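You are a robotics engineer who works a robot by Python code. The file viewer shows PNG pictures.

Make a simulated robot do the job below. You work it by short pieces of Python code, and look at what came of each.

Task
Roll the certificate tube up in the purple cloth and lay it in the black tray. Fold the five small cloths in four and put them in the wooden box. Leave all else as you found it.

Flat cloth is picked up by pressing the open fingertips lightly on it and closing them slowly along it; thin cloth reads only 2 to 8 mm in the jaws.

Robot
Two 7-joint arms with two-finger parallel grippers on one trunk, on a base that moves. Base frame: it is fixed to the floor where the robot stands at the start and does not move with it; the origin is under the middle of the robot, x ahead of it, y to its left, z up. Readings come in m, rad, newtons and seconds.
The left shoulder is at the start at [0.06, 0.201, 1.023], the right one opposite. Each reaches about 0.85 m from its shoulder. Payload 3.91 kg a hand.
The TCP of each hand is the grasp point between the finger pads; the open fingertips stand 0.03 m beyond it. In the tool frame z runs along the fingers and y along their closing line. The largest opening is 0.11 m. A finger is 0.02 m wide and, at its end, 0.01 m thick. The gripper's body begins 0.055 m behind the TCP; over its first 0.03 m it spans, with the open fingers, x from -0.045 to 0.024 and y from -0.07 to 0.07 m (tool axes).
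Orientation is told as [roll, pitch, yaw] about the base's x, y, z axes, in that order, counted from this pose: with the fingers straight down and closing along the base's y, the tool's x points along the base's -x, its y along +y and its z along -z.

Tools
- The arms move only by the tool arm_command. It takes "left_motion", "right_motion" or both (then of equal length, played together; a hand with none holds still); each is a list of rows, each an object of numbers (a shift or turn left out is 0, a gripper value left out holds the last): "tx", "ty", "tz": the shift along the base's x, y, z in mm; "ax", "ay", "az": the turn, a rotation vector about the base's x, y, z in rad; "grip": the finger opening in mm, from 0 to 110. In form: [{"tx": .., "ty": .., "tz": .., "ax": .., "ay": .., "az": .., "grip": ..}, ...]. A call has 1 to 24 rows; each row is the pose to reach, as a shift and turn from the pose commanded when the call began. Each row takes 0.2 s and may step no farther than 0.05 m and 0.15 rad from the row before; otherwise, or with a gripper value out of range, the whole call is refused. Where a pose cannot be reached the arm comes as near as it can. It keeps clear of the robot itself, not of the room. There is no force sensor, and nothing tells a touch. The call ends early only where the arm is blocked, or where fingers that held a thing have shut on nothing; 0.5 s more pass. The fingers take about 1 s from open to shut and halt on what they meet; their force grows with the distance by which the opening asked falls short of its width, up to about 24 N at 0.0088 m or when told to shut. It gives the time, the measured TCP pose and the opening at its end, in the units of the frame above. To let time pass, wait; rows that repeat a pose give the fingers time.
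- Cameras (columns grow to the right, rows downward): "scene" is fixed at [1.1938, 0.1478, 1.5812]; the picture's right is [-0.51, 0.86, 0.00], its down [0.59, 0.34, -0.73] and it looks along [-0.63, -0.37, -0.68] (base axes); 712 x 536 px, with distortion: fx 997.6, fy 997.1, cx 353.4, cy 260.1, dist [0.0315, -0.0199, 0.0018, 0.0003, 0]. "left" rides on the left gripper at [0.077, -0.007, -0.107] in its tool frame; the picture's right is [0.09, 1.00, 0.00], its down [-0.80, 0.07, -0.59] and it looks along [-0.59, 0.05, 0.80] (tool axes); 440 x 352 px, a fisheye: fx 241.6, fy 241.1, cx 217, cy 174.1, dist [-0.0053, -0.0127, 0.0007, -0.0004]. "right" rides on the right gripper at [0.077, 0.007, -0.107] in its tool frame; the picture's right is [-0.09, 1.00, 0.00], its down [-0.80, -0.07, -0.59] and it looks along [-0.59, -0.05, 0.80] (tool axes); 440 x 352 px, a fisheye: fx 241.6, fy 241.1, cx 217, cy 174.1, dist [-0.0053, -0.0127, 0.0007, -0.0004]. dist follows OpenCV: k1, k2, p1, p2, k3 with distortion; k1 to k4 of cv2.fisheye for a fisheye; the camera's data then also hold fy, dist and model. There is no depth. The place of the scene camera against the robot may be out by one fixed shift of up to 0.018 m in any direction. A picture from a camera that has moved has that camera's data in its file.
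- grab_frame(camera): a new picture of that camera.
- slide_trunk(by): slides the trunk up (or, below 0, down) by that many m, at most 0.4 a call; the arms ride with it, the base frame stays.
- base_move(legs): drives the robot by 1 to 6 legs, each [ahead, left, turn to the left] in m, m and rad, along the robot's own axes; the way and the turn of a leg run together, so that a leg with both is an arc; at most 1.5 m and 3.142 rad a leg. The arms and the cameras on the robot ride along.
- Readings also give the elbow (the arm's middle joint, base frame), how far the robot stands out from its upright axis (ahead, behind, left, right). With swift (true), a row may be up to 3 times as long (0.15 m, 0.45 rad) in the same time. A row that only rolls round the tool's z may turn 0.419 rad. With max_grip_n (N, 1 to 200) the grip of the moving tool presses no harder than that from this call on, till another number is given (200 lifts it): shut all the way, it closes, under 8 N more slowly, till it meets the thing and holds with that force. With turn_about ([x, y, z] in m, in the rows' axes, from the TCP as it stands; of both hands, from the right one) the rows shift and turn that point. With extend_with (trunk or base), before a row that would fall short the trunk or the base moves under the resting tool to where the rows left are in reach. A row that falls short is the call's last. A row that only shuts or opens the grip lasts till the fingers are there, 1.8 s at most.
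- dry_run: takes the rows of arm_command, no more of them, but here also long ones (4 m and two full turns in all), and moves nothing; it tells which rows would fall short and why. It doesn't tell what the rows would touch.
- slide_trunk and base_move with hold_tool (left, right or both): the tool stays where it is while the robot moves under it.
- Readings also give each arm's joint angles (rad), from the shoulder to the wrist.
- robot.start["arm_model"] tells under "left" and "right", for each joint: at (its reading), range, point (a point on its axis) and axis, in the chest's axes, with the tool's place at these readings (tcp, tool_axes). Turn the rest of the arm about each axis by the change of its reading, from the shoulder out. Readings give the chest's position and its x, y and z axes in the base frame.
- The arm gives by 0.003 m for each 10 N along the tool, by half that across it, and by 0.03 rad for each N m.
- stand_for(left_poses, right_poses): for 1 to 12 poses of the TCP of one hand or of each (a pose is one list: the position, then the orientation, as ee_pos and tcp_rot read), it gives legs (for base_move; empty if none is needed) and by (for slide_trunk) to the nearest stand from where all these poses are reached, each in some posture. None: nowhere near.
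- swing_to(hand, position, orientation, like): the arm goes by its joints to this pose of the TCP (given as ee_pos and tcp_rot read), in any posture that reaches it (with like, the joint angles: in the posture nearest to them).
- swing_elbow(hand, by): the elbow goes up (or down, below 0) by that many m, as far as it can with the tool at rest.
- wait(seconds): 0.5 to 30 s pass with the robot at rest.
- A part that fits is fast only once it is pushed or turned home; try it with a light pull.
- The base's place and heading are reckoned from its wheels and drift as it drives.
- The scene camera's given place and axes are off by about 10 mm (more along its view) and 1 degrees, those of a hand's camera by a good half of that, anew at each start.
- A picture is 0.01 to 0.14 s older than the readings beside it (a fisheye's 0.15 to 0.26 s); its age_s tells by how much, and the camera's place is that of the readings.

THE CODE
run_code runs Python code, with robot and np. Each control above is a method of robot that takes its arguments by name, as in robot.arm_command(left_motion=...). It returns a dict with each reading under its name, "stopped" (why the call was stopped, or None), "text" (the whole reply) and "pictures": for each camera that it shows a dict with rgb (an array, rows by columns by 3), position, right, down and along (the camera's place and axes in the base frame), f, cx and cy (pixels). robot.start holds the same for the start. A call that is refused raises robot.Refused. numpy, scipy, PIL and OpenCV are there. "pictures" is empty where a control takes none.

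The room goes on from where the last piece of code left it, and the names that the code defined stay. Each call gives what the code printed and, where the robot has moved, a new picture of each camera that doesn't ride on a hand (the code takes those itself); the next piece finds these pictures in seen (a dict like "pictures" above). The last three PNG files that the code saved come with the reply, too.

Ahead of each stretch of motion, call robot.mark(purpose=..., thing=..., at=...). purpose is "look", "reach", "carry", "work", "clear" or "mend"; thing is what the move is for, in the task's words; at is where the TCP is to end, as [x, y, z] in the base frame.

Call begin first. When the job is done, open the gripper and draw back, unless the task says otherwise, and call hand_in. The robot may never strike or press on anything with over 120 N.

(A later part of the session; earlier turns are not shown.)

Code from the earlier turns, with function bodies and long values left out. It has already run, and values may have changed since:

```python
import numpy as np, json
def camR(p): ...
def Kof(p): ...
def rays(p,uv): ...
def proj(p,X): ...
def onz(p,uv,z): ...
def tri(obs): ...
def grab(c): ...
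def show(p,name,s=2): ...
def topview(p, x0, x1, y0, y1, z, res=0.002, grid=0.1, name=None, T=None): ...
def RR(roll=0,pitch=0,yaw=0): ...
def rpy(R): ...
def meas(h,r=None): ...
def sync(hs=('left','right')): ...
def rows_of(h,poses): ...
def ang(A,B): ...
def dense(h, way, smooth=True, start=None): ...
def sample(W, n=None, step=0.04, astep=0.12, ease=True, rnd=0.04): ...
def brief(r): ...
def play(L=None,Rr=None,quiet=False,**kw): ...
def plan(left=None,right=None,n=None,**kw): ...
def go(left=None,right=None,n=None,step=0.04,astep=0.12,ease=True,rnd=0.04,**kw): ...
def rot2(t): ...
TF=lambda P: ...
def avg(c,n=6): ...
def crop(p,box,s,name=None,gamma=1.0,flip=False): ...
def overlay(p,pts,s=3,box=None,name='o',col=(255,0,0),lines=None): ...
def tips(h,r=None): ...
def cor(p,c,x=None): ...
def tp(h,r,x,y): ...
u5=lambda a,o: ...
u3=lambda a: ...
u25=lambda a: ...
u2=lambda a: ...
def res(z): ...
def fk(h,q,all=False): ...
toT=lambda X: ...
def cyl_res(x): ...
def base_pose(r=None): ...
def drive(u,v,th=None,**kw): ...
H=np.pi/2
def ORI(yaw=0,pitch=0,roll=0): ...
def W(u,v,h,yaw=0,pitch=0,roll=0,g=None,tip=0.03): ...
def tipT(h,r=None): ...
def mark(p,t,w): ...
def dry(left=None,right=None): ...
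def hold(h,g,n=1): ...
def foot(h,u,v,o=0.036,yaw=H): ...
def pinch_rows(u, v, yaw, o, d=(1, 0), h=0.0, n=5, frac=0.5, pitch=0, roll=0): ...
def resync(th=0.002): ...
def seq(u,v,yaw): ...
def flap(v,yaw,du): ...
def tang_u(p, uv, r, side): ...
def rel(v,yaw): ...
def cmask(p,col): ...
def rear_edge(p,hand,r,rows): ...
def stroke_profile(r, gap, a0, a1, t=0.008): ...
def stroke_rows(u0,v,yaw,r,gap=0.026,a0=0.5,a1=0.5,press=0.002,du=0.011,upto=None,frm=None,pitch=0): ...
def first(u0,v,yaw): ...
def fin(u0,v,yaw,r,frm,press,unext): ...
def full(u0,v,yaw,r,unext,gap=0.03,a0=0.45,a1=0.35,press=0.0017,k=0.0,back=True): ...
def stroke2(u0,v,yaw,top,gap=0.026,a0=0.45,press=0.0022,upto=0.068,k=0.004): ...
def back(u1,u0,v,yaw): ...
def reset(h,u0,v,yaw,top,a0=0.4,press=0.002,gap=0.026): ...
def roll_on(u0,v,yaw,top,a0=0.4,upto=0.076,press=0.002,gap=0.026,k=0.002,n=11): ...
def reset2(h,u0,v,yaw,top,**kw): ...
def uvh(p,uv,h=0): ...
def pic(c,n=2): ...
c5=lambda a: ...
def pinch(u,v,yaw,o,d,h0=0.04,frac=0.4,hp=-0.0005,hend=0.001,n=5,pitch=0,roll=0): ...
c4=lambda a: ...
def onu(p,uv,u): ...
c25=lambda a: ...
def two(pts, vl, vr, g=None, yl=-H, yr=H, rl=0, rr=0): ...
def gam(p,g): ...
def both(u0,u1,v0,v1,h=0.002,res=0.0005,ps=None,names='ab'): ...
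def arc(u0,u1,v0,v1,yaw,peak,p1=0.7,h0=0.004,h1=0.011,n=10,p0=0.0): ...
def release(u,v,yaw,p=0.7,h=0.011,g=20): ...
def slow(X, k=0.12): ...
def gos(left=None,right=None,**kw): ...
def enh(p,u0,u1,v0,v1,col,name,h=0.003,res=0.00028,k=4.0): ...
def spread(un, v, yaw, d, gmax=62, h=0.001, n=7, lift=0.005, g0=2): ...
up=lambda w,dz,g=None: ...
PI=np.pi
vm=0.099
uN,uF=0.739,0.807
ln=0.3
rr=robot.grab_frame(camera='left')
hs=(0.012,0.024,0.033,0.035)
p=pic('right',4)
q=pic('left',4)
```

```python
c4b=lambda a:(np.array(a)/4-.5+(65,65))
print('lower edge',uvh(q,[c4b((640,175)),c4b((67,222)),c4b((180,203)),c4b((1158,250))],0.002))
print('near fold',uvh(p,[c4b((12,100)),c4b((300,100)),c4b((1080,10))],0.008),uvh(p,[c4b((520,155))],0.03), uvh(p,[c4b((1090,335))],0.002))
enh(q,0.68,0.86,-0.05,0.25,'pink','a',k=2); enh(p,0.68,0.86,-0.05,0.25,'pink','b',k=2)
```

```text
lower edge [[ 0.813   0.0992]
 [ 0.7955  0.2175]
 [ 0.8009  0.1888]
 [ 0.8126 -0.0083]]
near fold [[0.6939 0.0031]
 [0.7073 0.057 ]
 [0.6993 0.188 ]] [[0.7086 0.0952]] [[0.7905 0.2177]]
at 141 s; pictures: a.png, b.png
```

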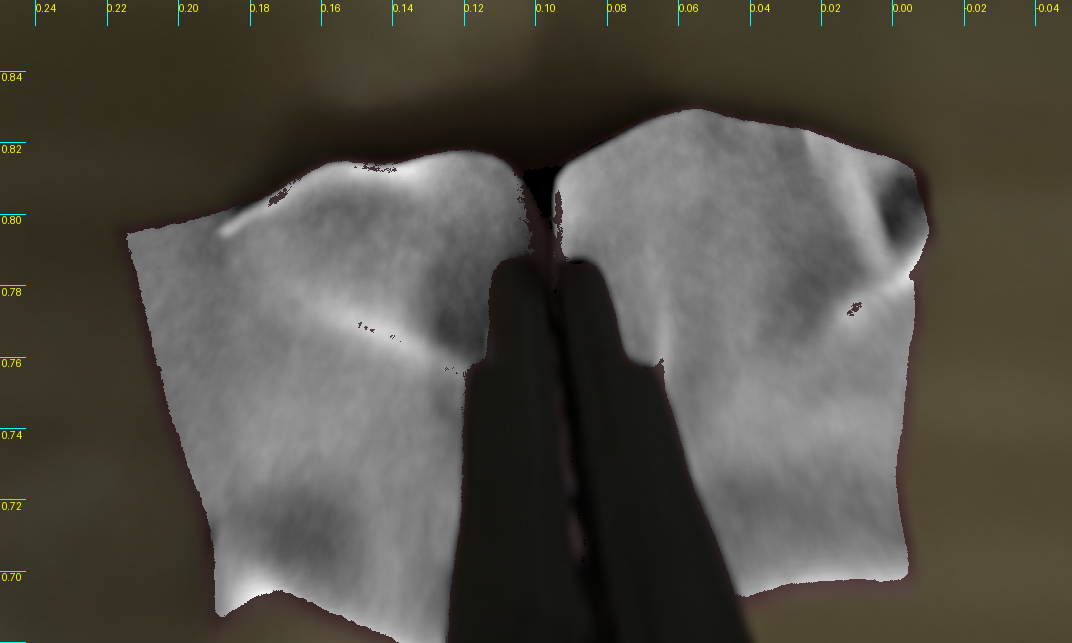

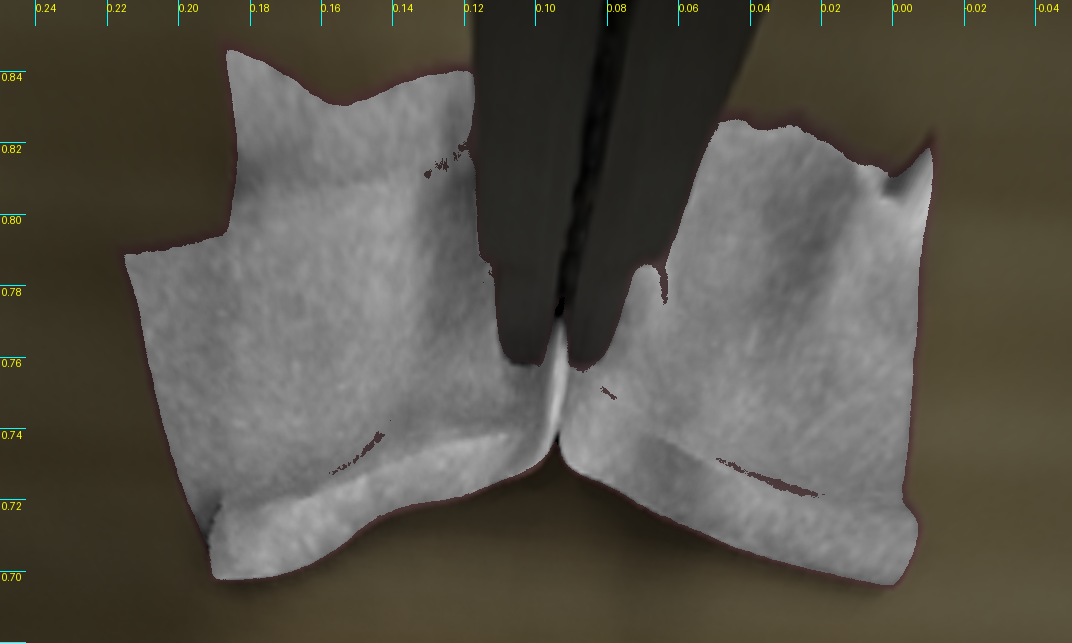

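```python
uF2,uN2=0.780,0.717
mark('mend','middle line of the pink cloth',W(0.80,vm,0.02,-PI,0))
L=[W(0.796,vm,0.027,-PI,ln,g=0),W(0.786,vm,0.016,-PI,ln,g=0),W(uF2,vm,0.007,-PI,ln,g=0),W(uF2,vm,0.0032,-PI,ln,g=0)]+[W(uF2,vm,0.0032,-PI,ln,g=g) for g in (14,24,34,44,46,46)]+[W(uF2+0.004,vm,0.014,-PI,0.24,g=46),W(uF2+0.014,vm,0.026,-PI,0.12,g=46),W(0.80,vm,0.03,-PI,0.02,g=46),W(0.801,vm,0.03,-PI,0.0,g=46)]
Rr=[W(0.731,vm,0.027,0,-0.33,g=0),W(0.722,vm,0.017,0,-0.38,g=0),W(uN2,vm,0.009,0,-0.43,g=0),W(uN2,vm,0.0075,0,-0.45,g=0)]
t=dry(left=L,right=Rr); print(t)
if 'every row' in t:
    r=play(L,Rr)
    p=pic('right',8); q=pic('left',12); enh(q,0.68,0.86,-0.05,0.25,'pink','a',k=4); enh(p,0.68,0.86,-0.05,0.25,'pink','b',k=3); crop(gam(q,0.6),(65,45,365,215),4,'c')
```

```text
every row is in reach
t=144.4 stop=None
 left: [0.7434 0.3129 0.7995] rpy [-2.000e-03  0.000e+00 -2.866e+00] open 47.1 err [-0.6  0.1 -0.5]
 right: [0.6503 0.2867 0.7762] rpy [-0.002 -0.457  0.278] open 1.9 err [-0.3  0.3  1.7]
at 144 s; pictures: scene, a.png, b.png, c.png
```

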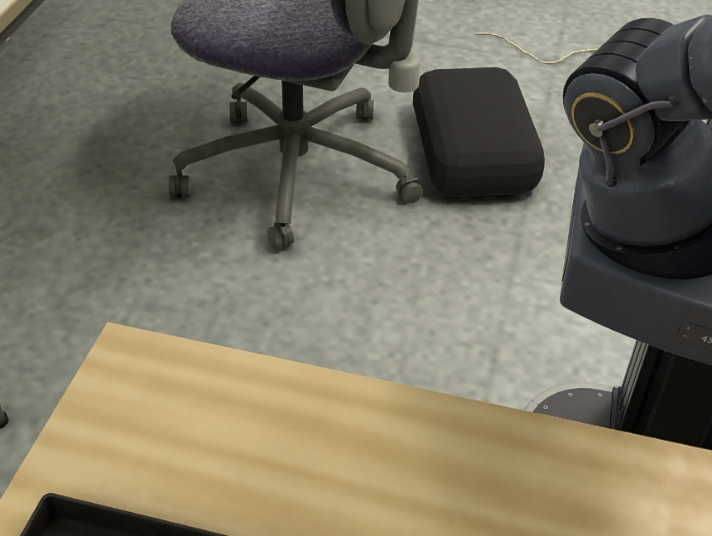

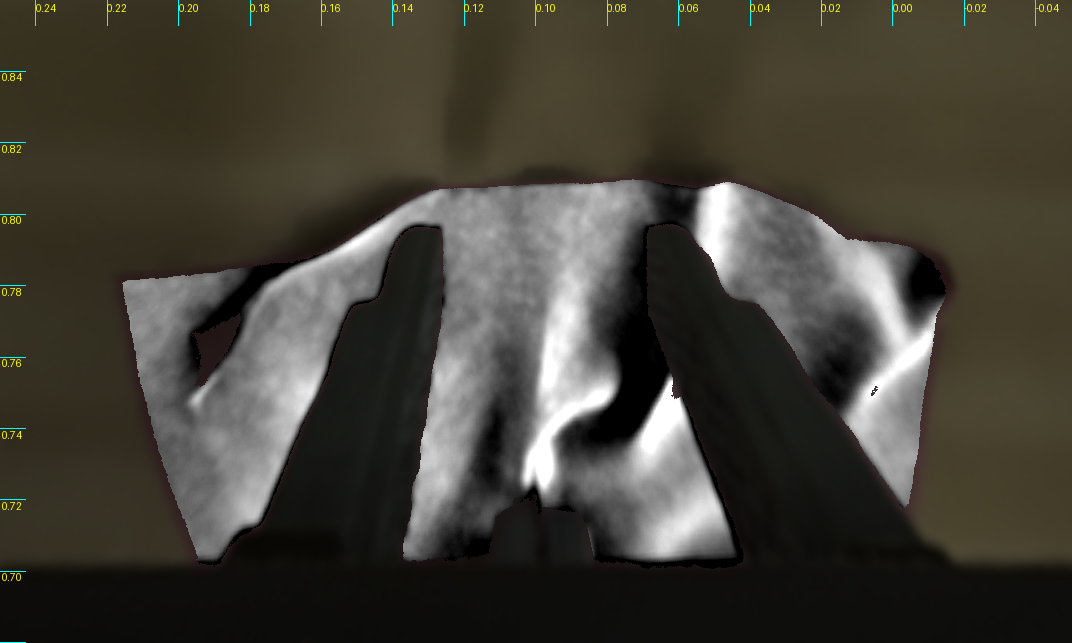

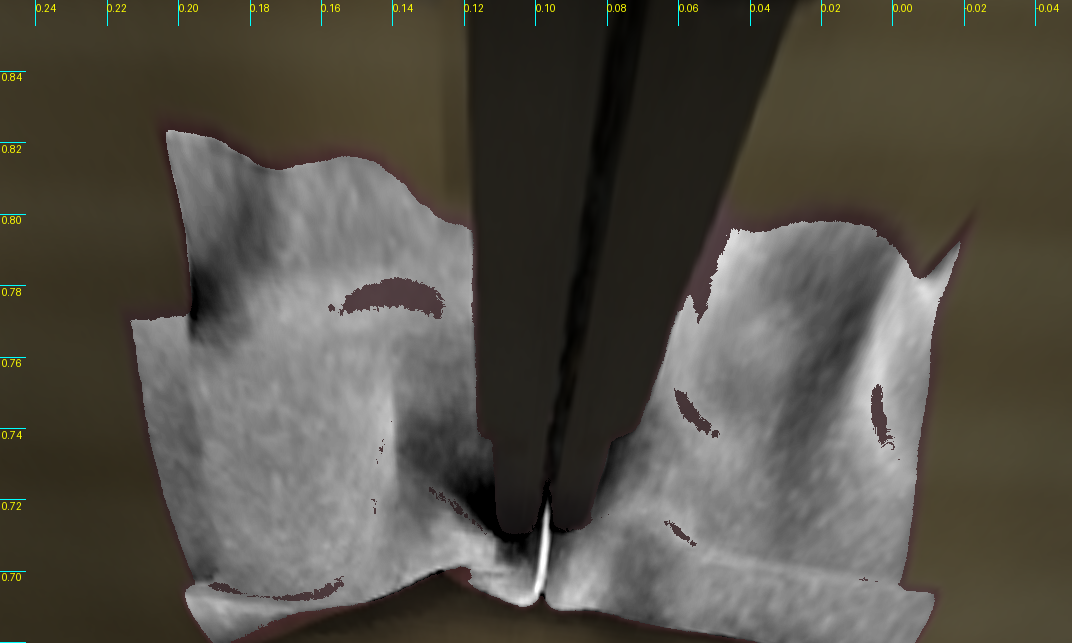

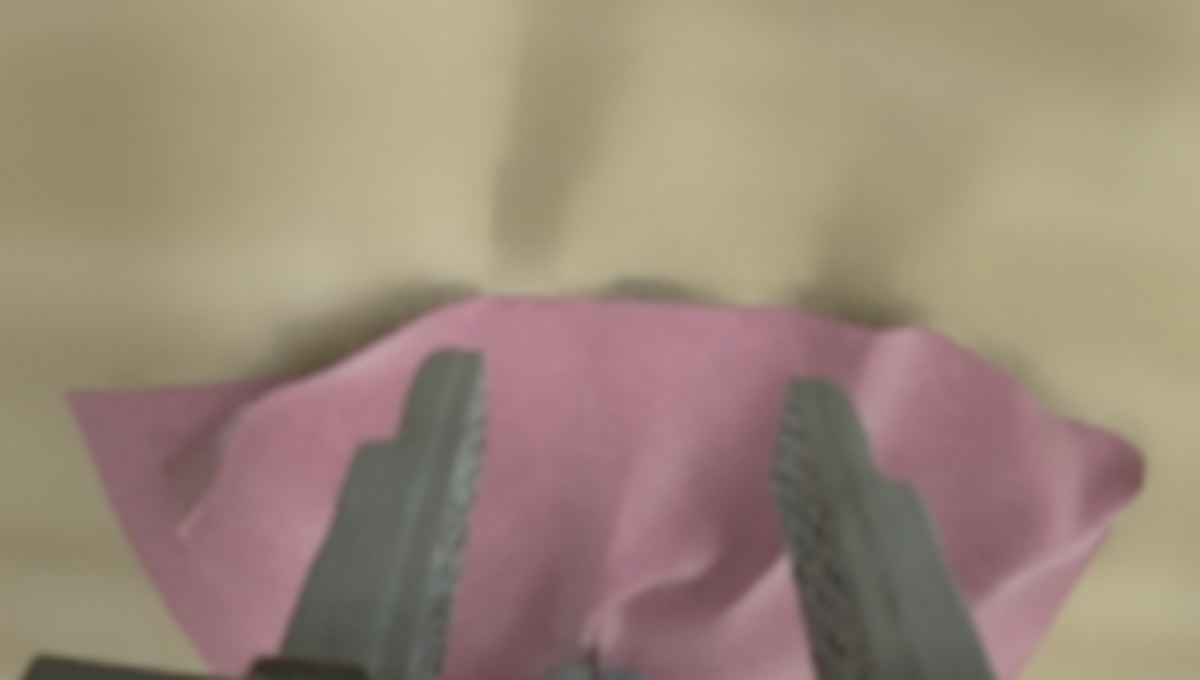

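```python
mark('mend','pinch the pink cloth at its middle line',W(0.788,0.1,0.001,-PI,0))
v=0.100
L=[W(0.807,v,h,-PI,0,g=46) for h in (0.016,0.005,0.0005)]+[W(u,v,0.0,-PI,0,g=46) for u in (0.803,0.797,0.791,0.787)]+[W(0.787,v,-0.0008,-PI,0,g=46)]
print(dry(left=L))
r=play(L); print(tipT('left'))
q=pic('left',12); enh(q,0.72,0.84,0.0,0.2,'pink','a',k=4,res=0.0002); crop(gam(q,0.6),(115,85,315,215),6,'c')
```

```text
every row is in reach
t=146.1 stop=None
 left: [0.7316 0.311  0.7718] rpy [ 0.005  0.003 -2.866] open 46.0 err [1.3 1.1 2.6]
 right: [0.6502 0.2867 0.7762] rpy [-0.002 -0.457  0.278] open 1.9 err [-0.4  0.3  1.7]
[0.78865146 0.10050055 0.00180051]
at 146 s; pictures: scene, a.png, c.png
```

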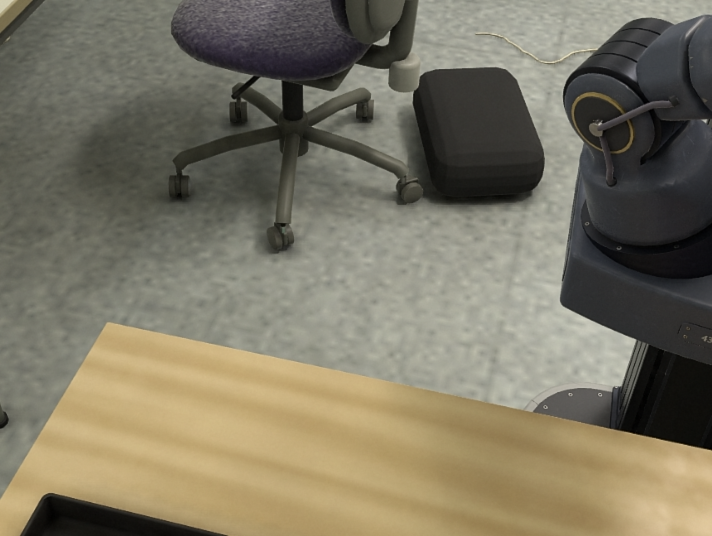

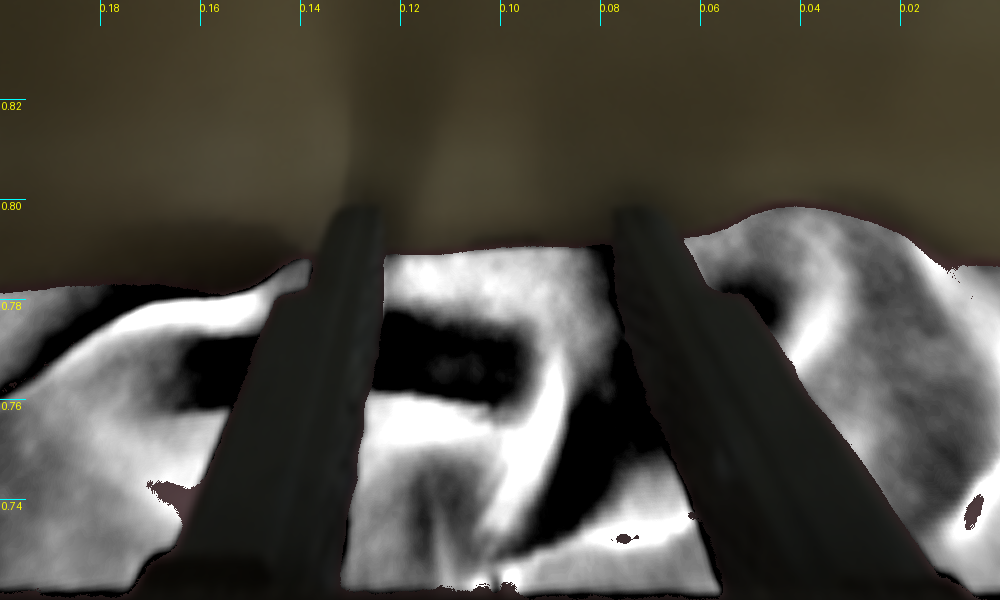

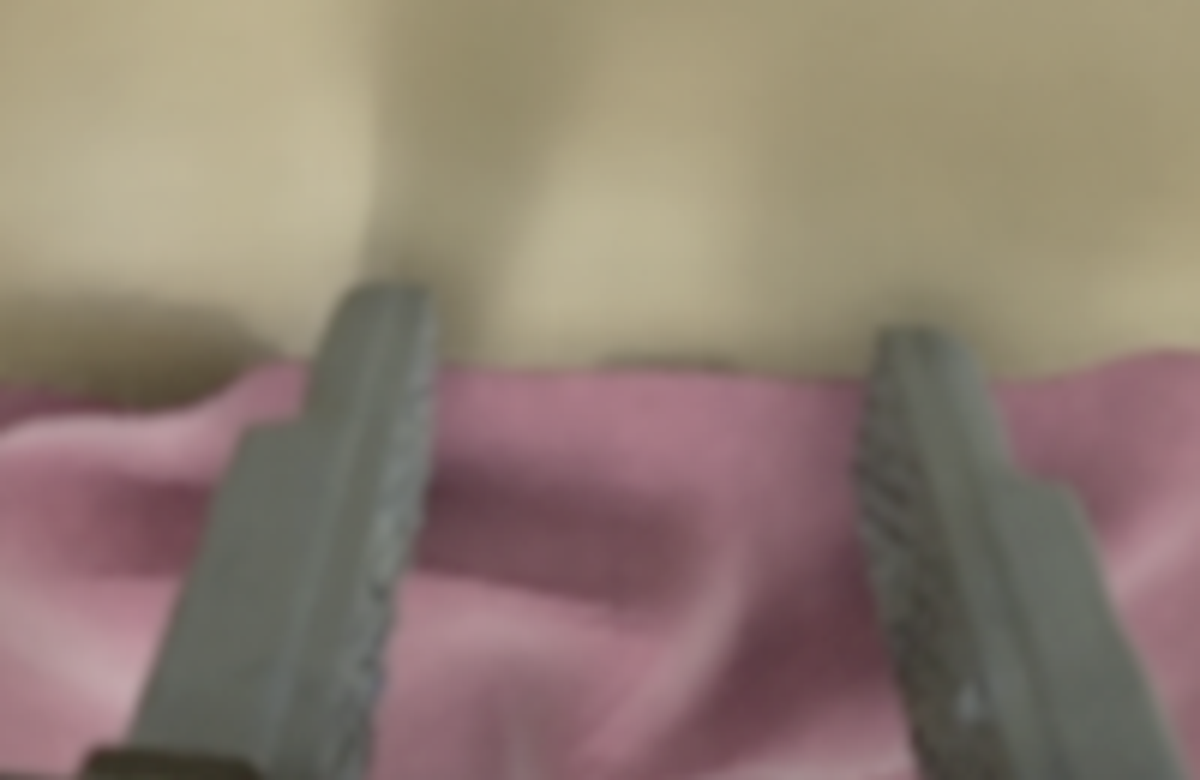

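```python
L=[W(0.787,v,-0.0008,-PI,0,g=g) for g in (38,30,21,12,0,0,0,0)]+[W(0.787,v,0.002,-PI,0,g=0)]
r=play(L)
if not r['stopped']:
    r=play([W(0.788,v,h,-PI,0.3*h/0.03,g=0) for h in (0.01,0.02,0.028,0.03)],[W(uN2,vm,h,0,-0.4,g=0) for h in (0.013,0.022,0.029,0.031)])
p=pic('right',4); q=pic('left',4)
crop(gam(q,0.6),(65,65,365,235),4,'a'); crop(gam(p,0.9),(65,45,365,235),4,'b')
```

```text
t=154.3 stop=None
 left: [0.7303 0.3106 0.7719] rpy [ 2.000e-03  0.000e+00 -2.864e+00] open 2.3 err [ 0.   0.7 -0.1]
 right: [0.6503 0.2867 0.7762] rpy [-0.002 -0.457  0.278] open 1.9 err [-0.3  0.3  1.7]
t=155.4 stop=None
 left: [0.7399 0.3129 0.7987] rpy [ 0.005 -0.302 -2.864] open 2.3 err [0.1 0.3 0. ]
 right: [0.6516 0.2863 0.7988] rpy [-0.002 -0.407  0.278] open 1.9 err [-0.3 -0.5  0.2]
at 155 s; pictures: scene, a.png, b.png
```

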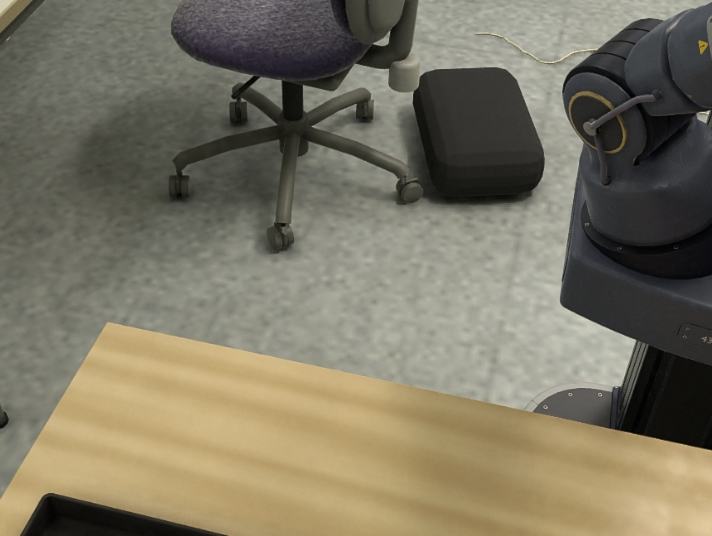

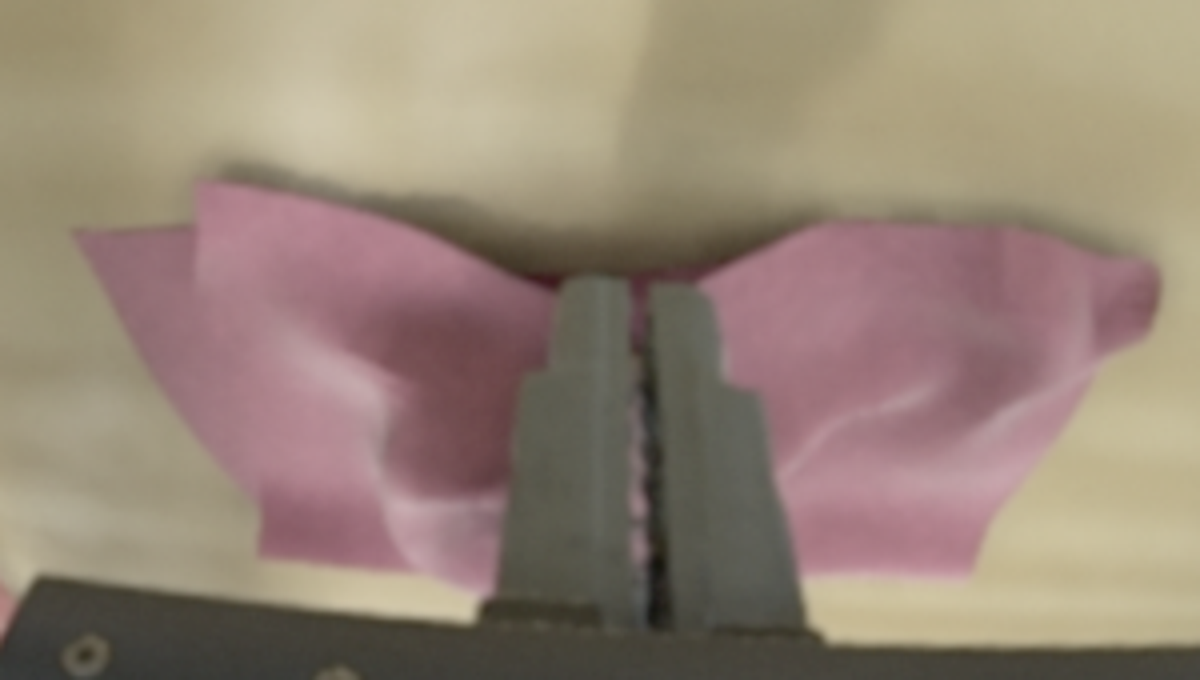

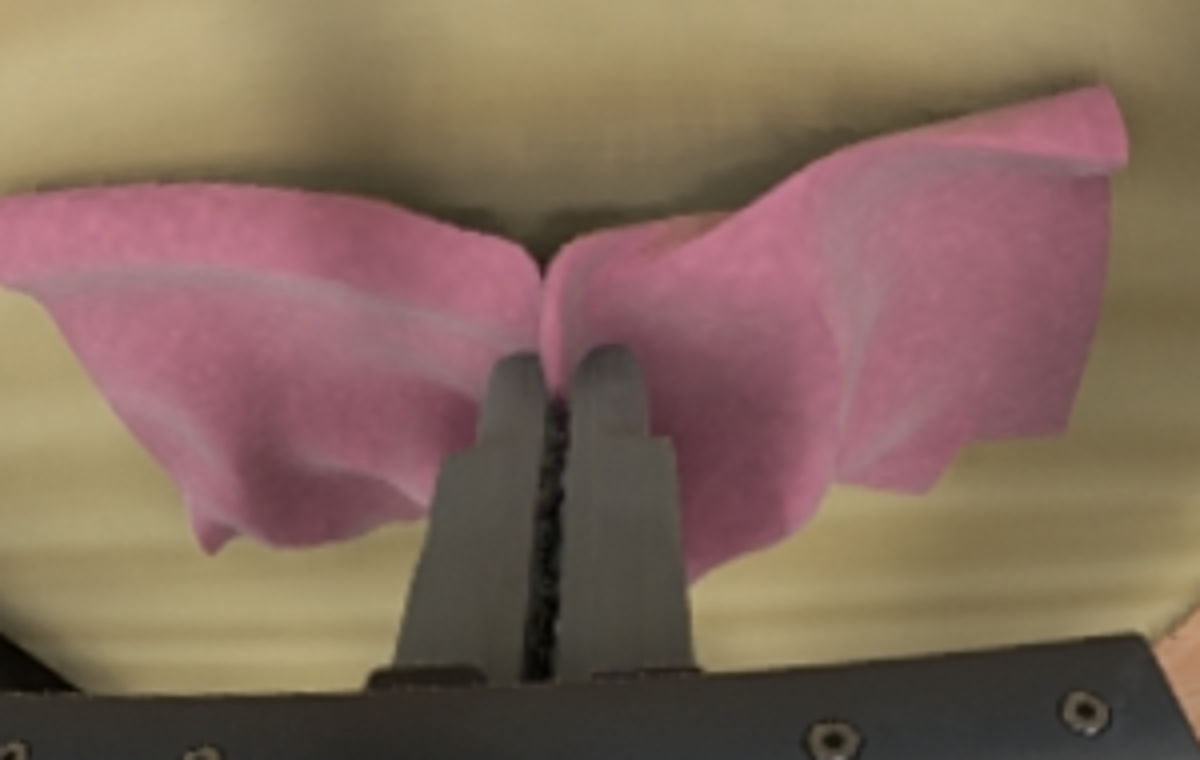

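```python
mark('mend','open the pink cloth out again',W(0.60,0.1,0.02,-PI,0))
Rr=[W(uN2,vm,0.018,0,-0.36,g=0),W(uN2,vm,0.008,0,-0.33,g=0),W(uN2,vm,0.005,0,-0.33,g=0)]+[W(uN2,vm,0.005,0,-0.33,g=g) for g in (16,30,44,46)]+[W(uN2-0.003,vm,0.012,0,-0.33,g=46),W(uN2-0.01,vm-0.005,0.04,0,-0.3,g=46)]
r=play(Rr=Rr,quiet=True)
wr=[W(0.69,0.03,0.09,0.4,-0.15,g=40),W(0.72,-0.09,0.14,H,0,g=36)]
r=go(right=wr[:1],quiet=True)
wl=[W(0.775,0.1,0.06,-PI+0.0,0.2,g=0),W(0.70,0.1,0.085,-PI,0.05,g=0),W(0.62,0.1,0.04,-PI,0,g=0),W(0.595,0.1,0.008,-PI,0,g=0)]
t=dry(left=wl,right=wr[1:]); print(t)
if 'every row' in t:
    L,Rr=plan(wl,wr[1:],step=0.03,astep=0.13,rnd=0.025)
    r=play(L,slow(Rr))
    p=pic('right',4); q=pic('left',4); show(p,'a',2.5); show(gam(q,0.8),'b',2); enh(p,0.56,0.86,-0.07,0.25,'pink','c',k=2,res=0.00035)
```

```text
every row is in reach
t=162.8 stop=None
 left: [0.5445 0.2577 0.7782] rpy [ 0.000e+00  2.000e-03 -2.864e+00] open 2.3 err [-1.  -0.1  0.2]
 right: [0.7179 0.1081 0.9098] rpy [0.002 0.    1.85 ] open 37.6 err [ 0.5 -0.8 -0.2]
at 163 s; pictures: scene, a.png, b.png, c.png
```

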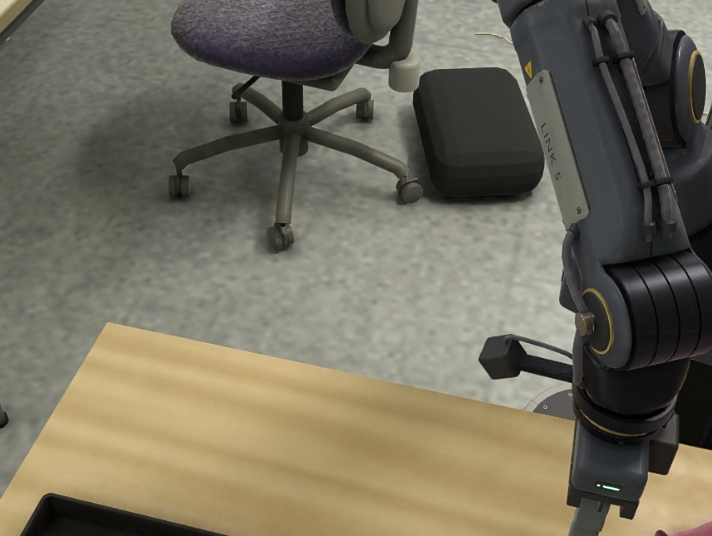

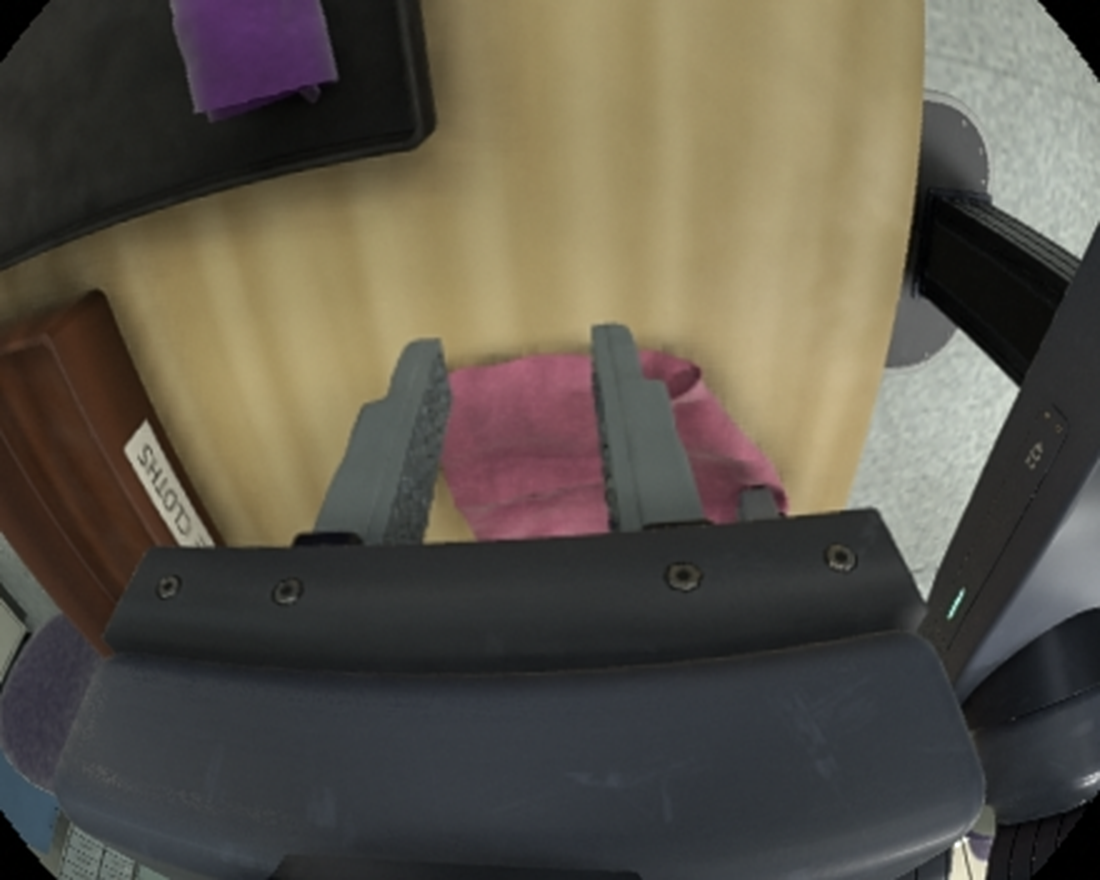

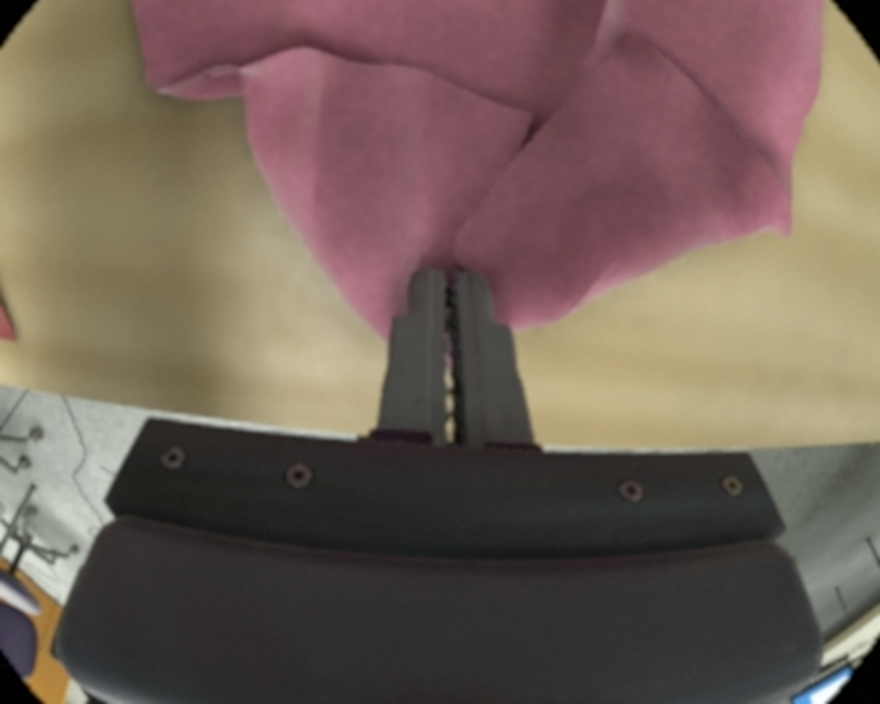

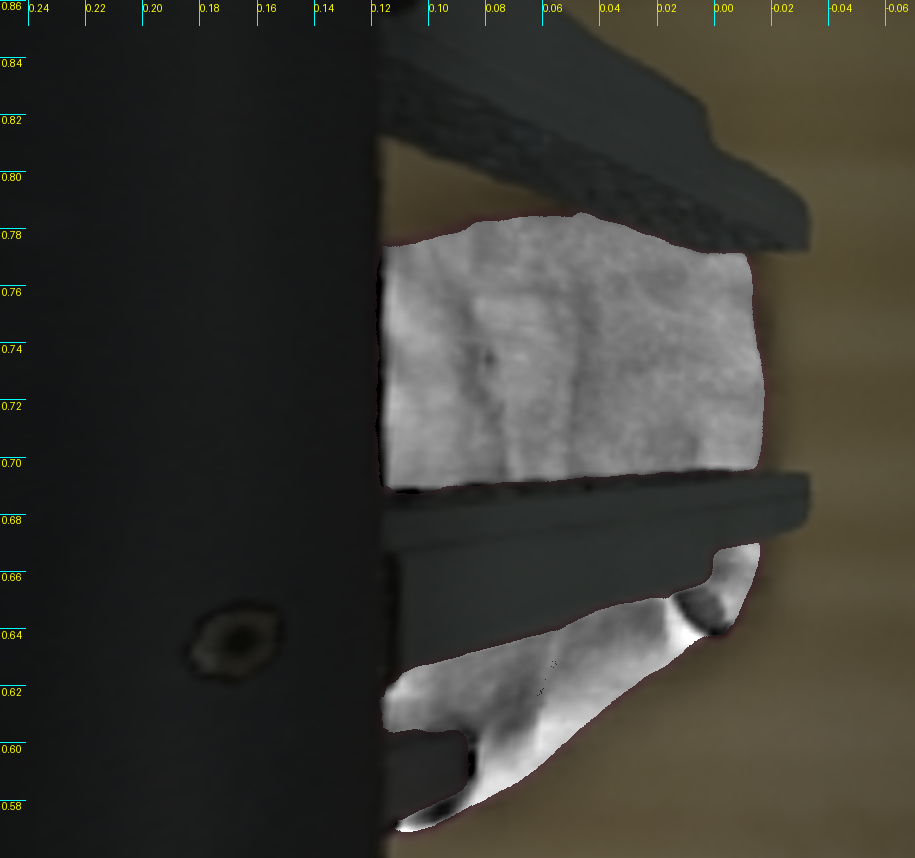

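```python
mark('clear','pink cloth',W(0.595,0.1,0.05,-PI,0))
L=[W(0.595,0.1,0.007,-PI,0,g=g) for g in (20,40,40)]+[W(0.595,0.1,0.02,-PI,0,g=40),W(0.6,0.103,0.05,-PI+0.05,0,g=40)]
r=play(L,quiet=True)
wl=[W(0.66,0.14,0.085,-2.5,0,g=36),W(0.748,0.198,0.055,-H,0,g=34)]; wr=[W(0.73,-0.04,0.11,H,0,g=34),W(0.745,0.006,0.055,H,0,g=34)]
mark('reach','far corners of the pink cloth',W(0.745,0.006,0.0,H))
r=gos(wl,wr,astep=0.14)
p=pic('right',4); q=pic('left',4)
overlay(p,None,4,(90,20,350,220),'a',lines=foot('right',0.745,0.006,0.034)); overlay(gam(q,0.75),None,4,(90,20,350,220),'b',lines=foot('left',0.748,0.198,0.034))
```

```text
t=168.5 stop=None
 left: [0.6654 0.3942 0.824 ] rpy [ 0.003  0.005 -1.297] open 34.2 err [-0.7  0.5 -1. ]
 right: [0.7157 0.2075 0.825 ] rpy [ 0.004 -0.003  1.847] open 34.6 err [ 0.3 -0.6 -0. ]
at 168 s; pictures: scene, a.png, b.png
```

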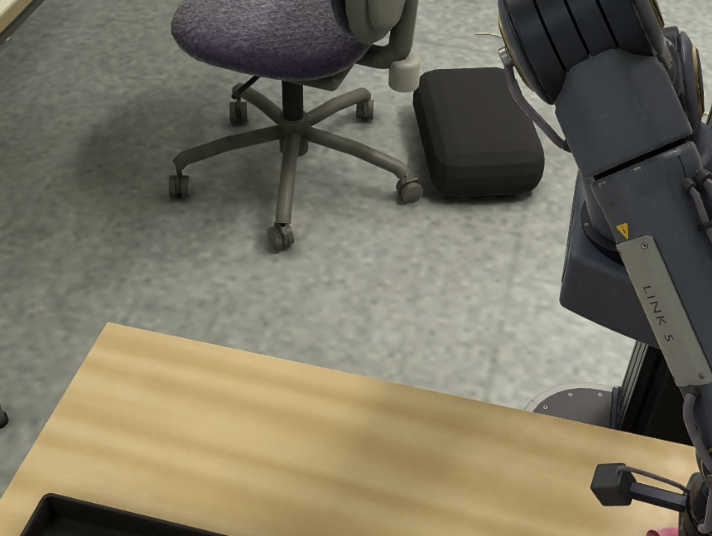

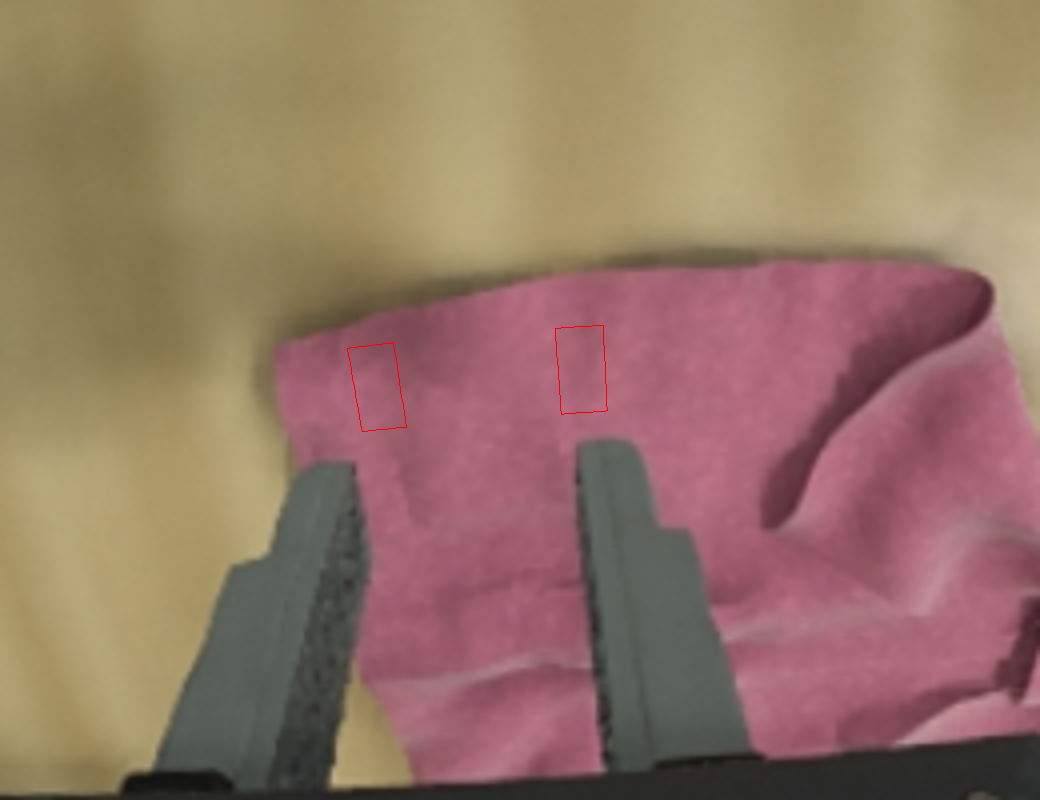

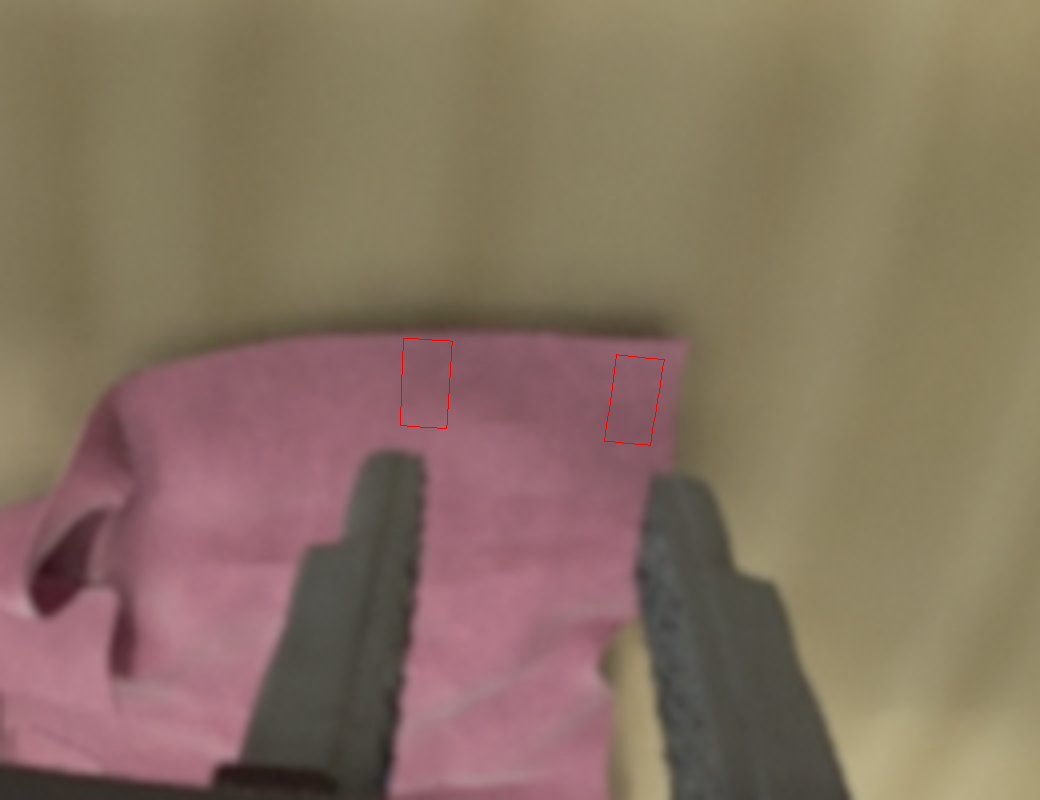

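```python
c4c=lambda a:(np.array(a)/4-.5+(90,20))
er=uvh(p,[c4c((275,345)),c4c((288,430)),c4c((480,292))],0.003); el=uvh(q,[c4c((688,340)),c4c((677,420)),c4c((500,330))],0.003); print(er,el)
ur=er[1,0]-0.028; vr=er[2,1]+0.019; ul=el[1,0]-0.028; vl=el[2,1]-0.018; print(ur,vr,ul,vl)
def safe_close(u,v,yaw,o,d=(0,0),h0=0.055,frac=0.0,hp=-0.001,hend=0.001,pitch=0,roll=0):
    hs=[h for h in (0.04,0.018,0.006) if h<h0-0.008]+[hp+0.003,hp]
    out=[W(u,v,h,yaw,pitch,roll,g=o) for h in hs]; gs=[o*0.8,o*0.6,o*0.4,0,0,0]; ss=[0,0.2,0.4,0.65,1,1]
    for g,s in zip(gs,ss): out.append(W(u+d[0]*s*frac*o/1000,v+d[1]*s*frac*o/1000,hp,yaw,pitch,roll,g=g))
    out.append(W(u+d[0]*frac*o/1000,v+d[1]*frac*o/1000,hend,yaw,pitch,roll,g=0)); return out
L=safe_close(ul,vl,-H,34); Rr=safe_close(ur,vr,H,34)
mark('mend','far corners of the pink cloth',Rr[-1])
r=play(L,Rr)
p=pic('right'); q=pic('left'); show(p,'a',2); show(q,'b',2)
```

```text
[[ 0.7867 -0.0078]
 [ 0.7878  0.0123]
 [ 0.7426 -0.0143]] [[0.7786 0.214 ]
 [0.7792 0.1959]
 [0.7405 0.2122]]
0.7597999999999999 0.004699999999999999 0.7512 0.1942
t=177.9 stop=None
 left: [0.67   0.3916 0.7716] rpy [ 0.005  0.    -1.297] open 1.5 err [-0.2  0.7  0.6]
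 right: [0.7301 0.2103 0.7715] rpy [ 0.    -0.003  1.845] open 1.9 err [ 0.1 -0.5  0.5]
at 178 s; pictures: scene, a.png, b.png
```

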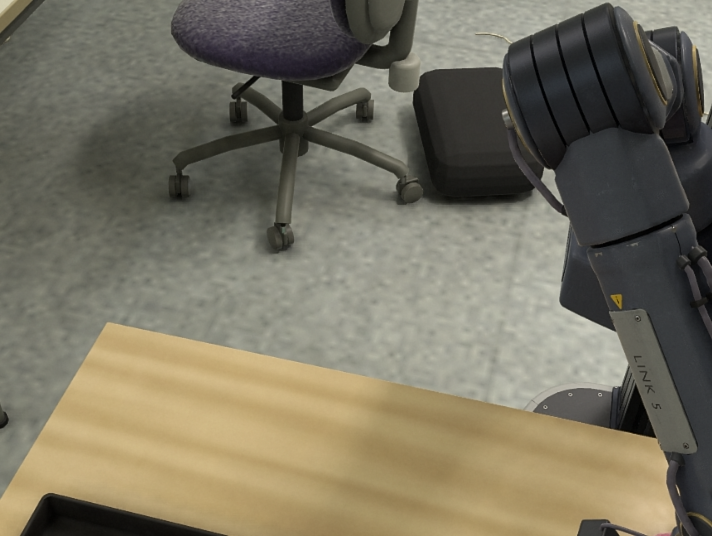

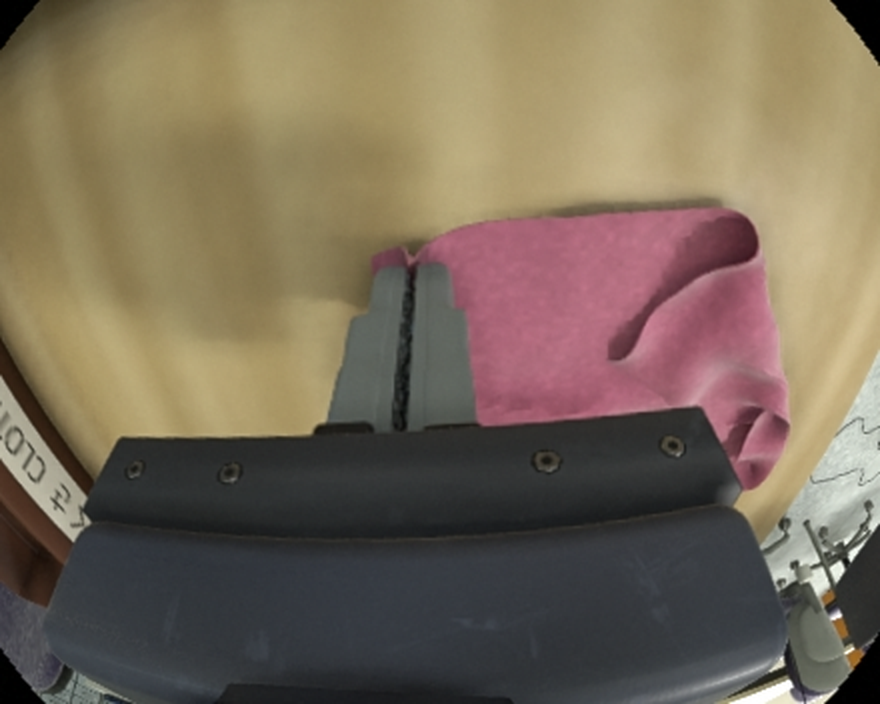

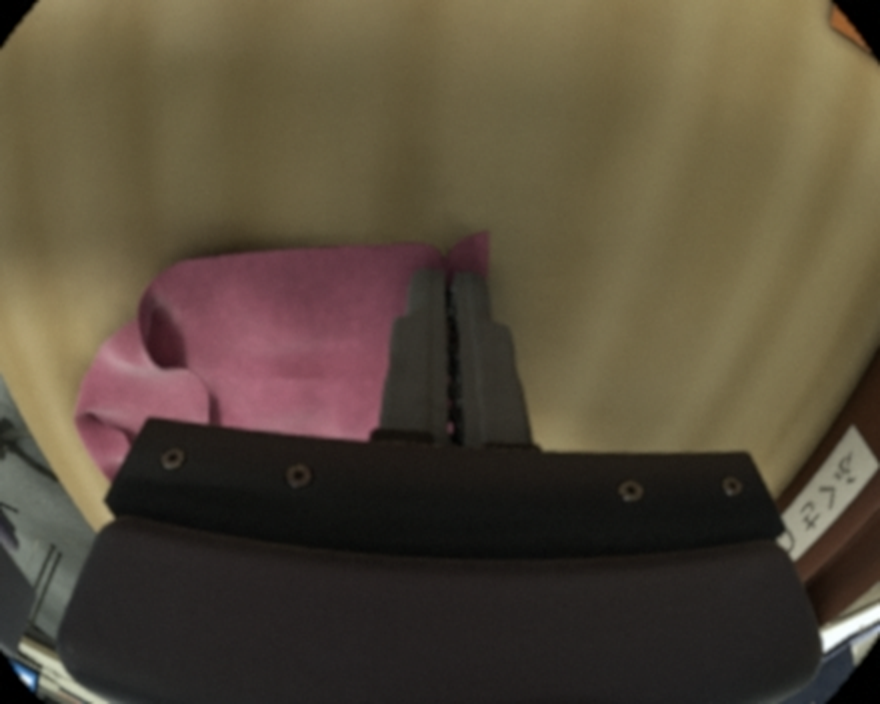

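```python
wl=[W(0.755,0.197,0.10,-H,g=0),W(0.80,0.199,0.22,-H,g=0),W(0.85,0.199,0.255,-H,g=0)]; wr=[W(0.758,0.002,0.10,H,g=0),W(0.80,0.0,0.22,H,g=0),W(0.85,0.0,0.255,H,g=0)]
print(dry(left=wl,right=wr))
mark('work','shake the pink cloth open',wr[-1])
r=gos(wl,wr)
p=pic('right'); q=pic('left'); show(p,'a',2); show(q,'b',2)
```

```text
every row is in reach
t=180.4 stop=None
 left: [0.764  0.4227 1.024 ] rpy [ 0.004  0.002 -1.297] open 1.5 err [-0.   0.4 -1. ]
 right: [0.8183 0.2304 1.0247] rpy [ 0.002 -0.003  1.847] open 1.9 err [ 0.2 -0.4 -0.3]
at 181 s; pictures: scene, a.png, b.png
```

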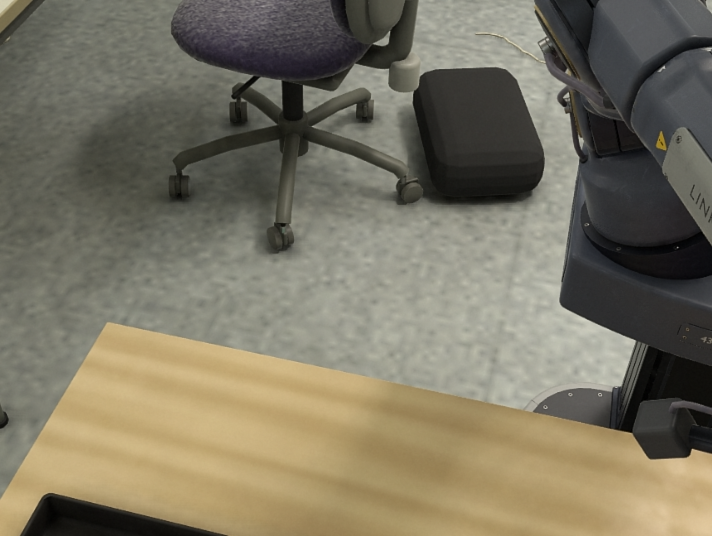

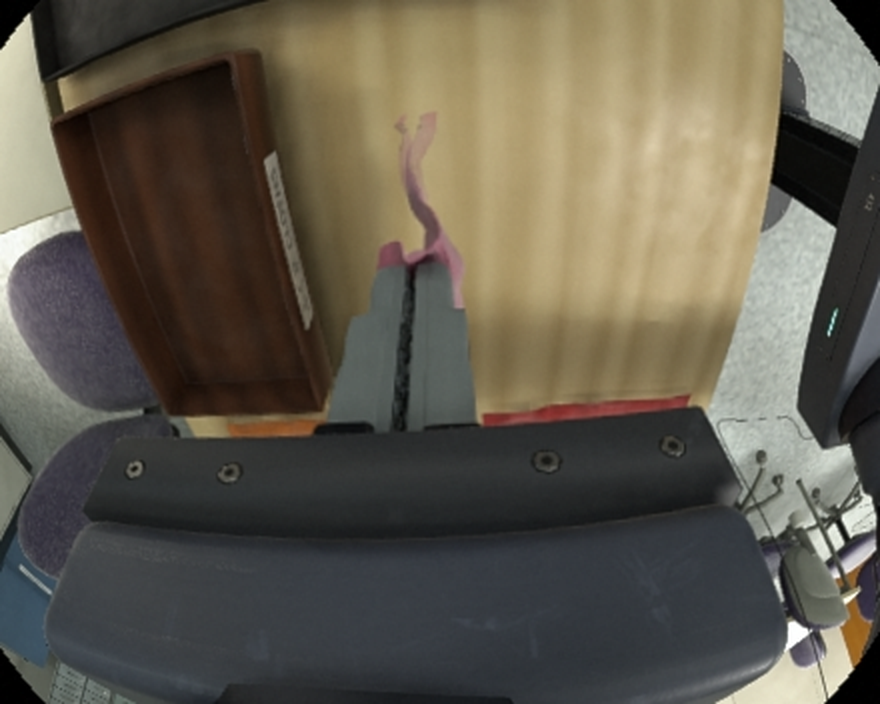

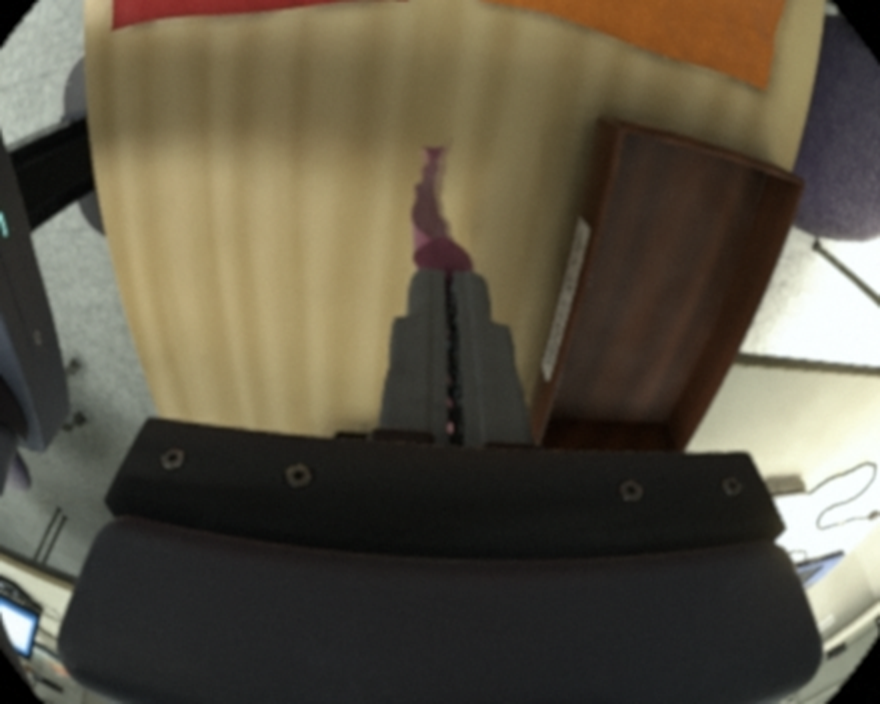

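```python
wl,wr=two([(0.862,0,0.225,0),(0.845,0,0.19,0),(0.76,0,0.115,0),(0.665,0,0.06,0)],0.1995,-0.0005,g=0)
mark('work','fold the pink cloth in half',wr[-1])
r=gos(wl,wr,step=0.03,rnd=0.015)
p=pic('right',8); q=pic('left',8); enh(p,0.63,0.90,-0.06,0.26,'pink','a',k=2.5,res=0.00035); enh(q,0.63,0.90,-0.06,0.26,'pink','b',k=2.5,res=0.00035); show(p,'c',2)
```

```text
t=184.3 stop=None
 left: [0.5849 0.3734 0.829 ] rpy [ 0.004  0.002 -1.297] open 1.5 err [-0.9  0.8 -1. ]
 right: [0.6401 0.1799 0.8296] rpy [ 0.002 -0.003  1.845] open 1.9 err [-0.  -0.2 -0.4]
at 185 s; pictures: scene, a.png, b.png, c.png
```

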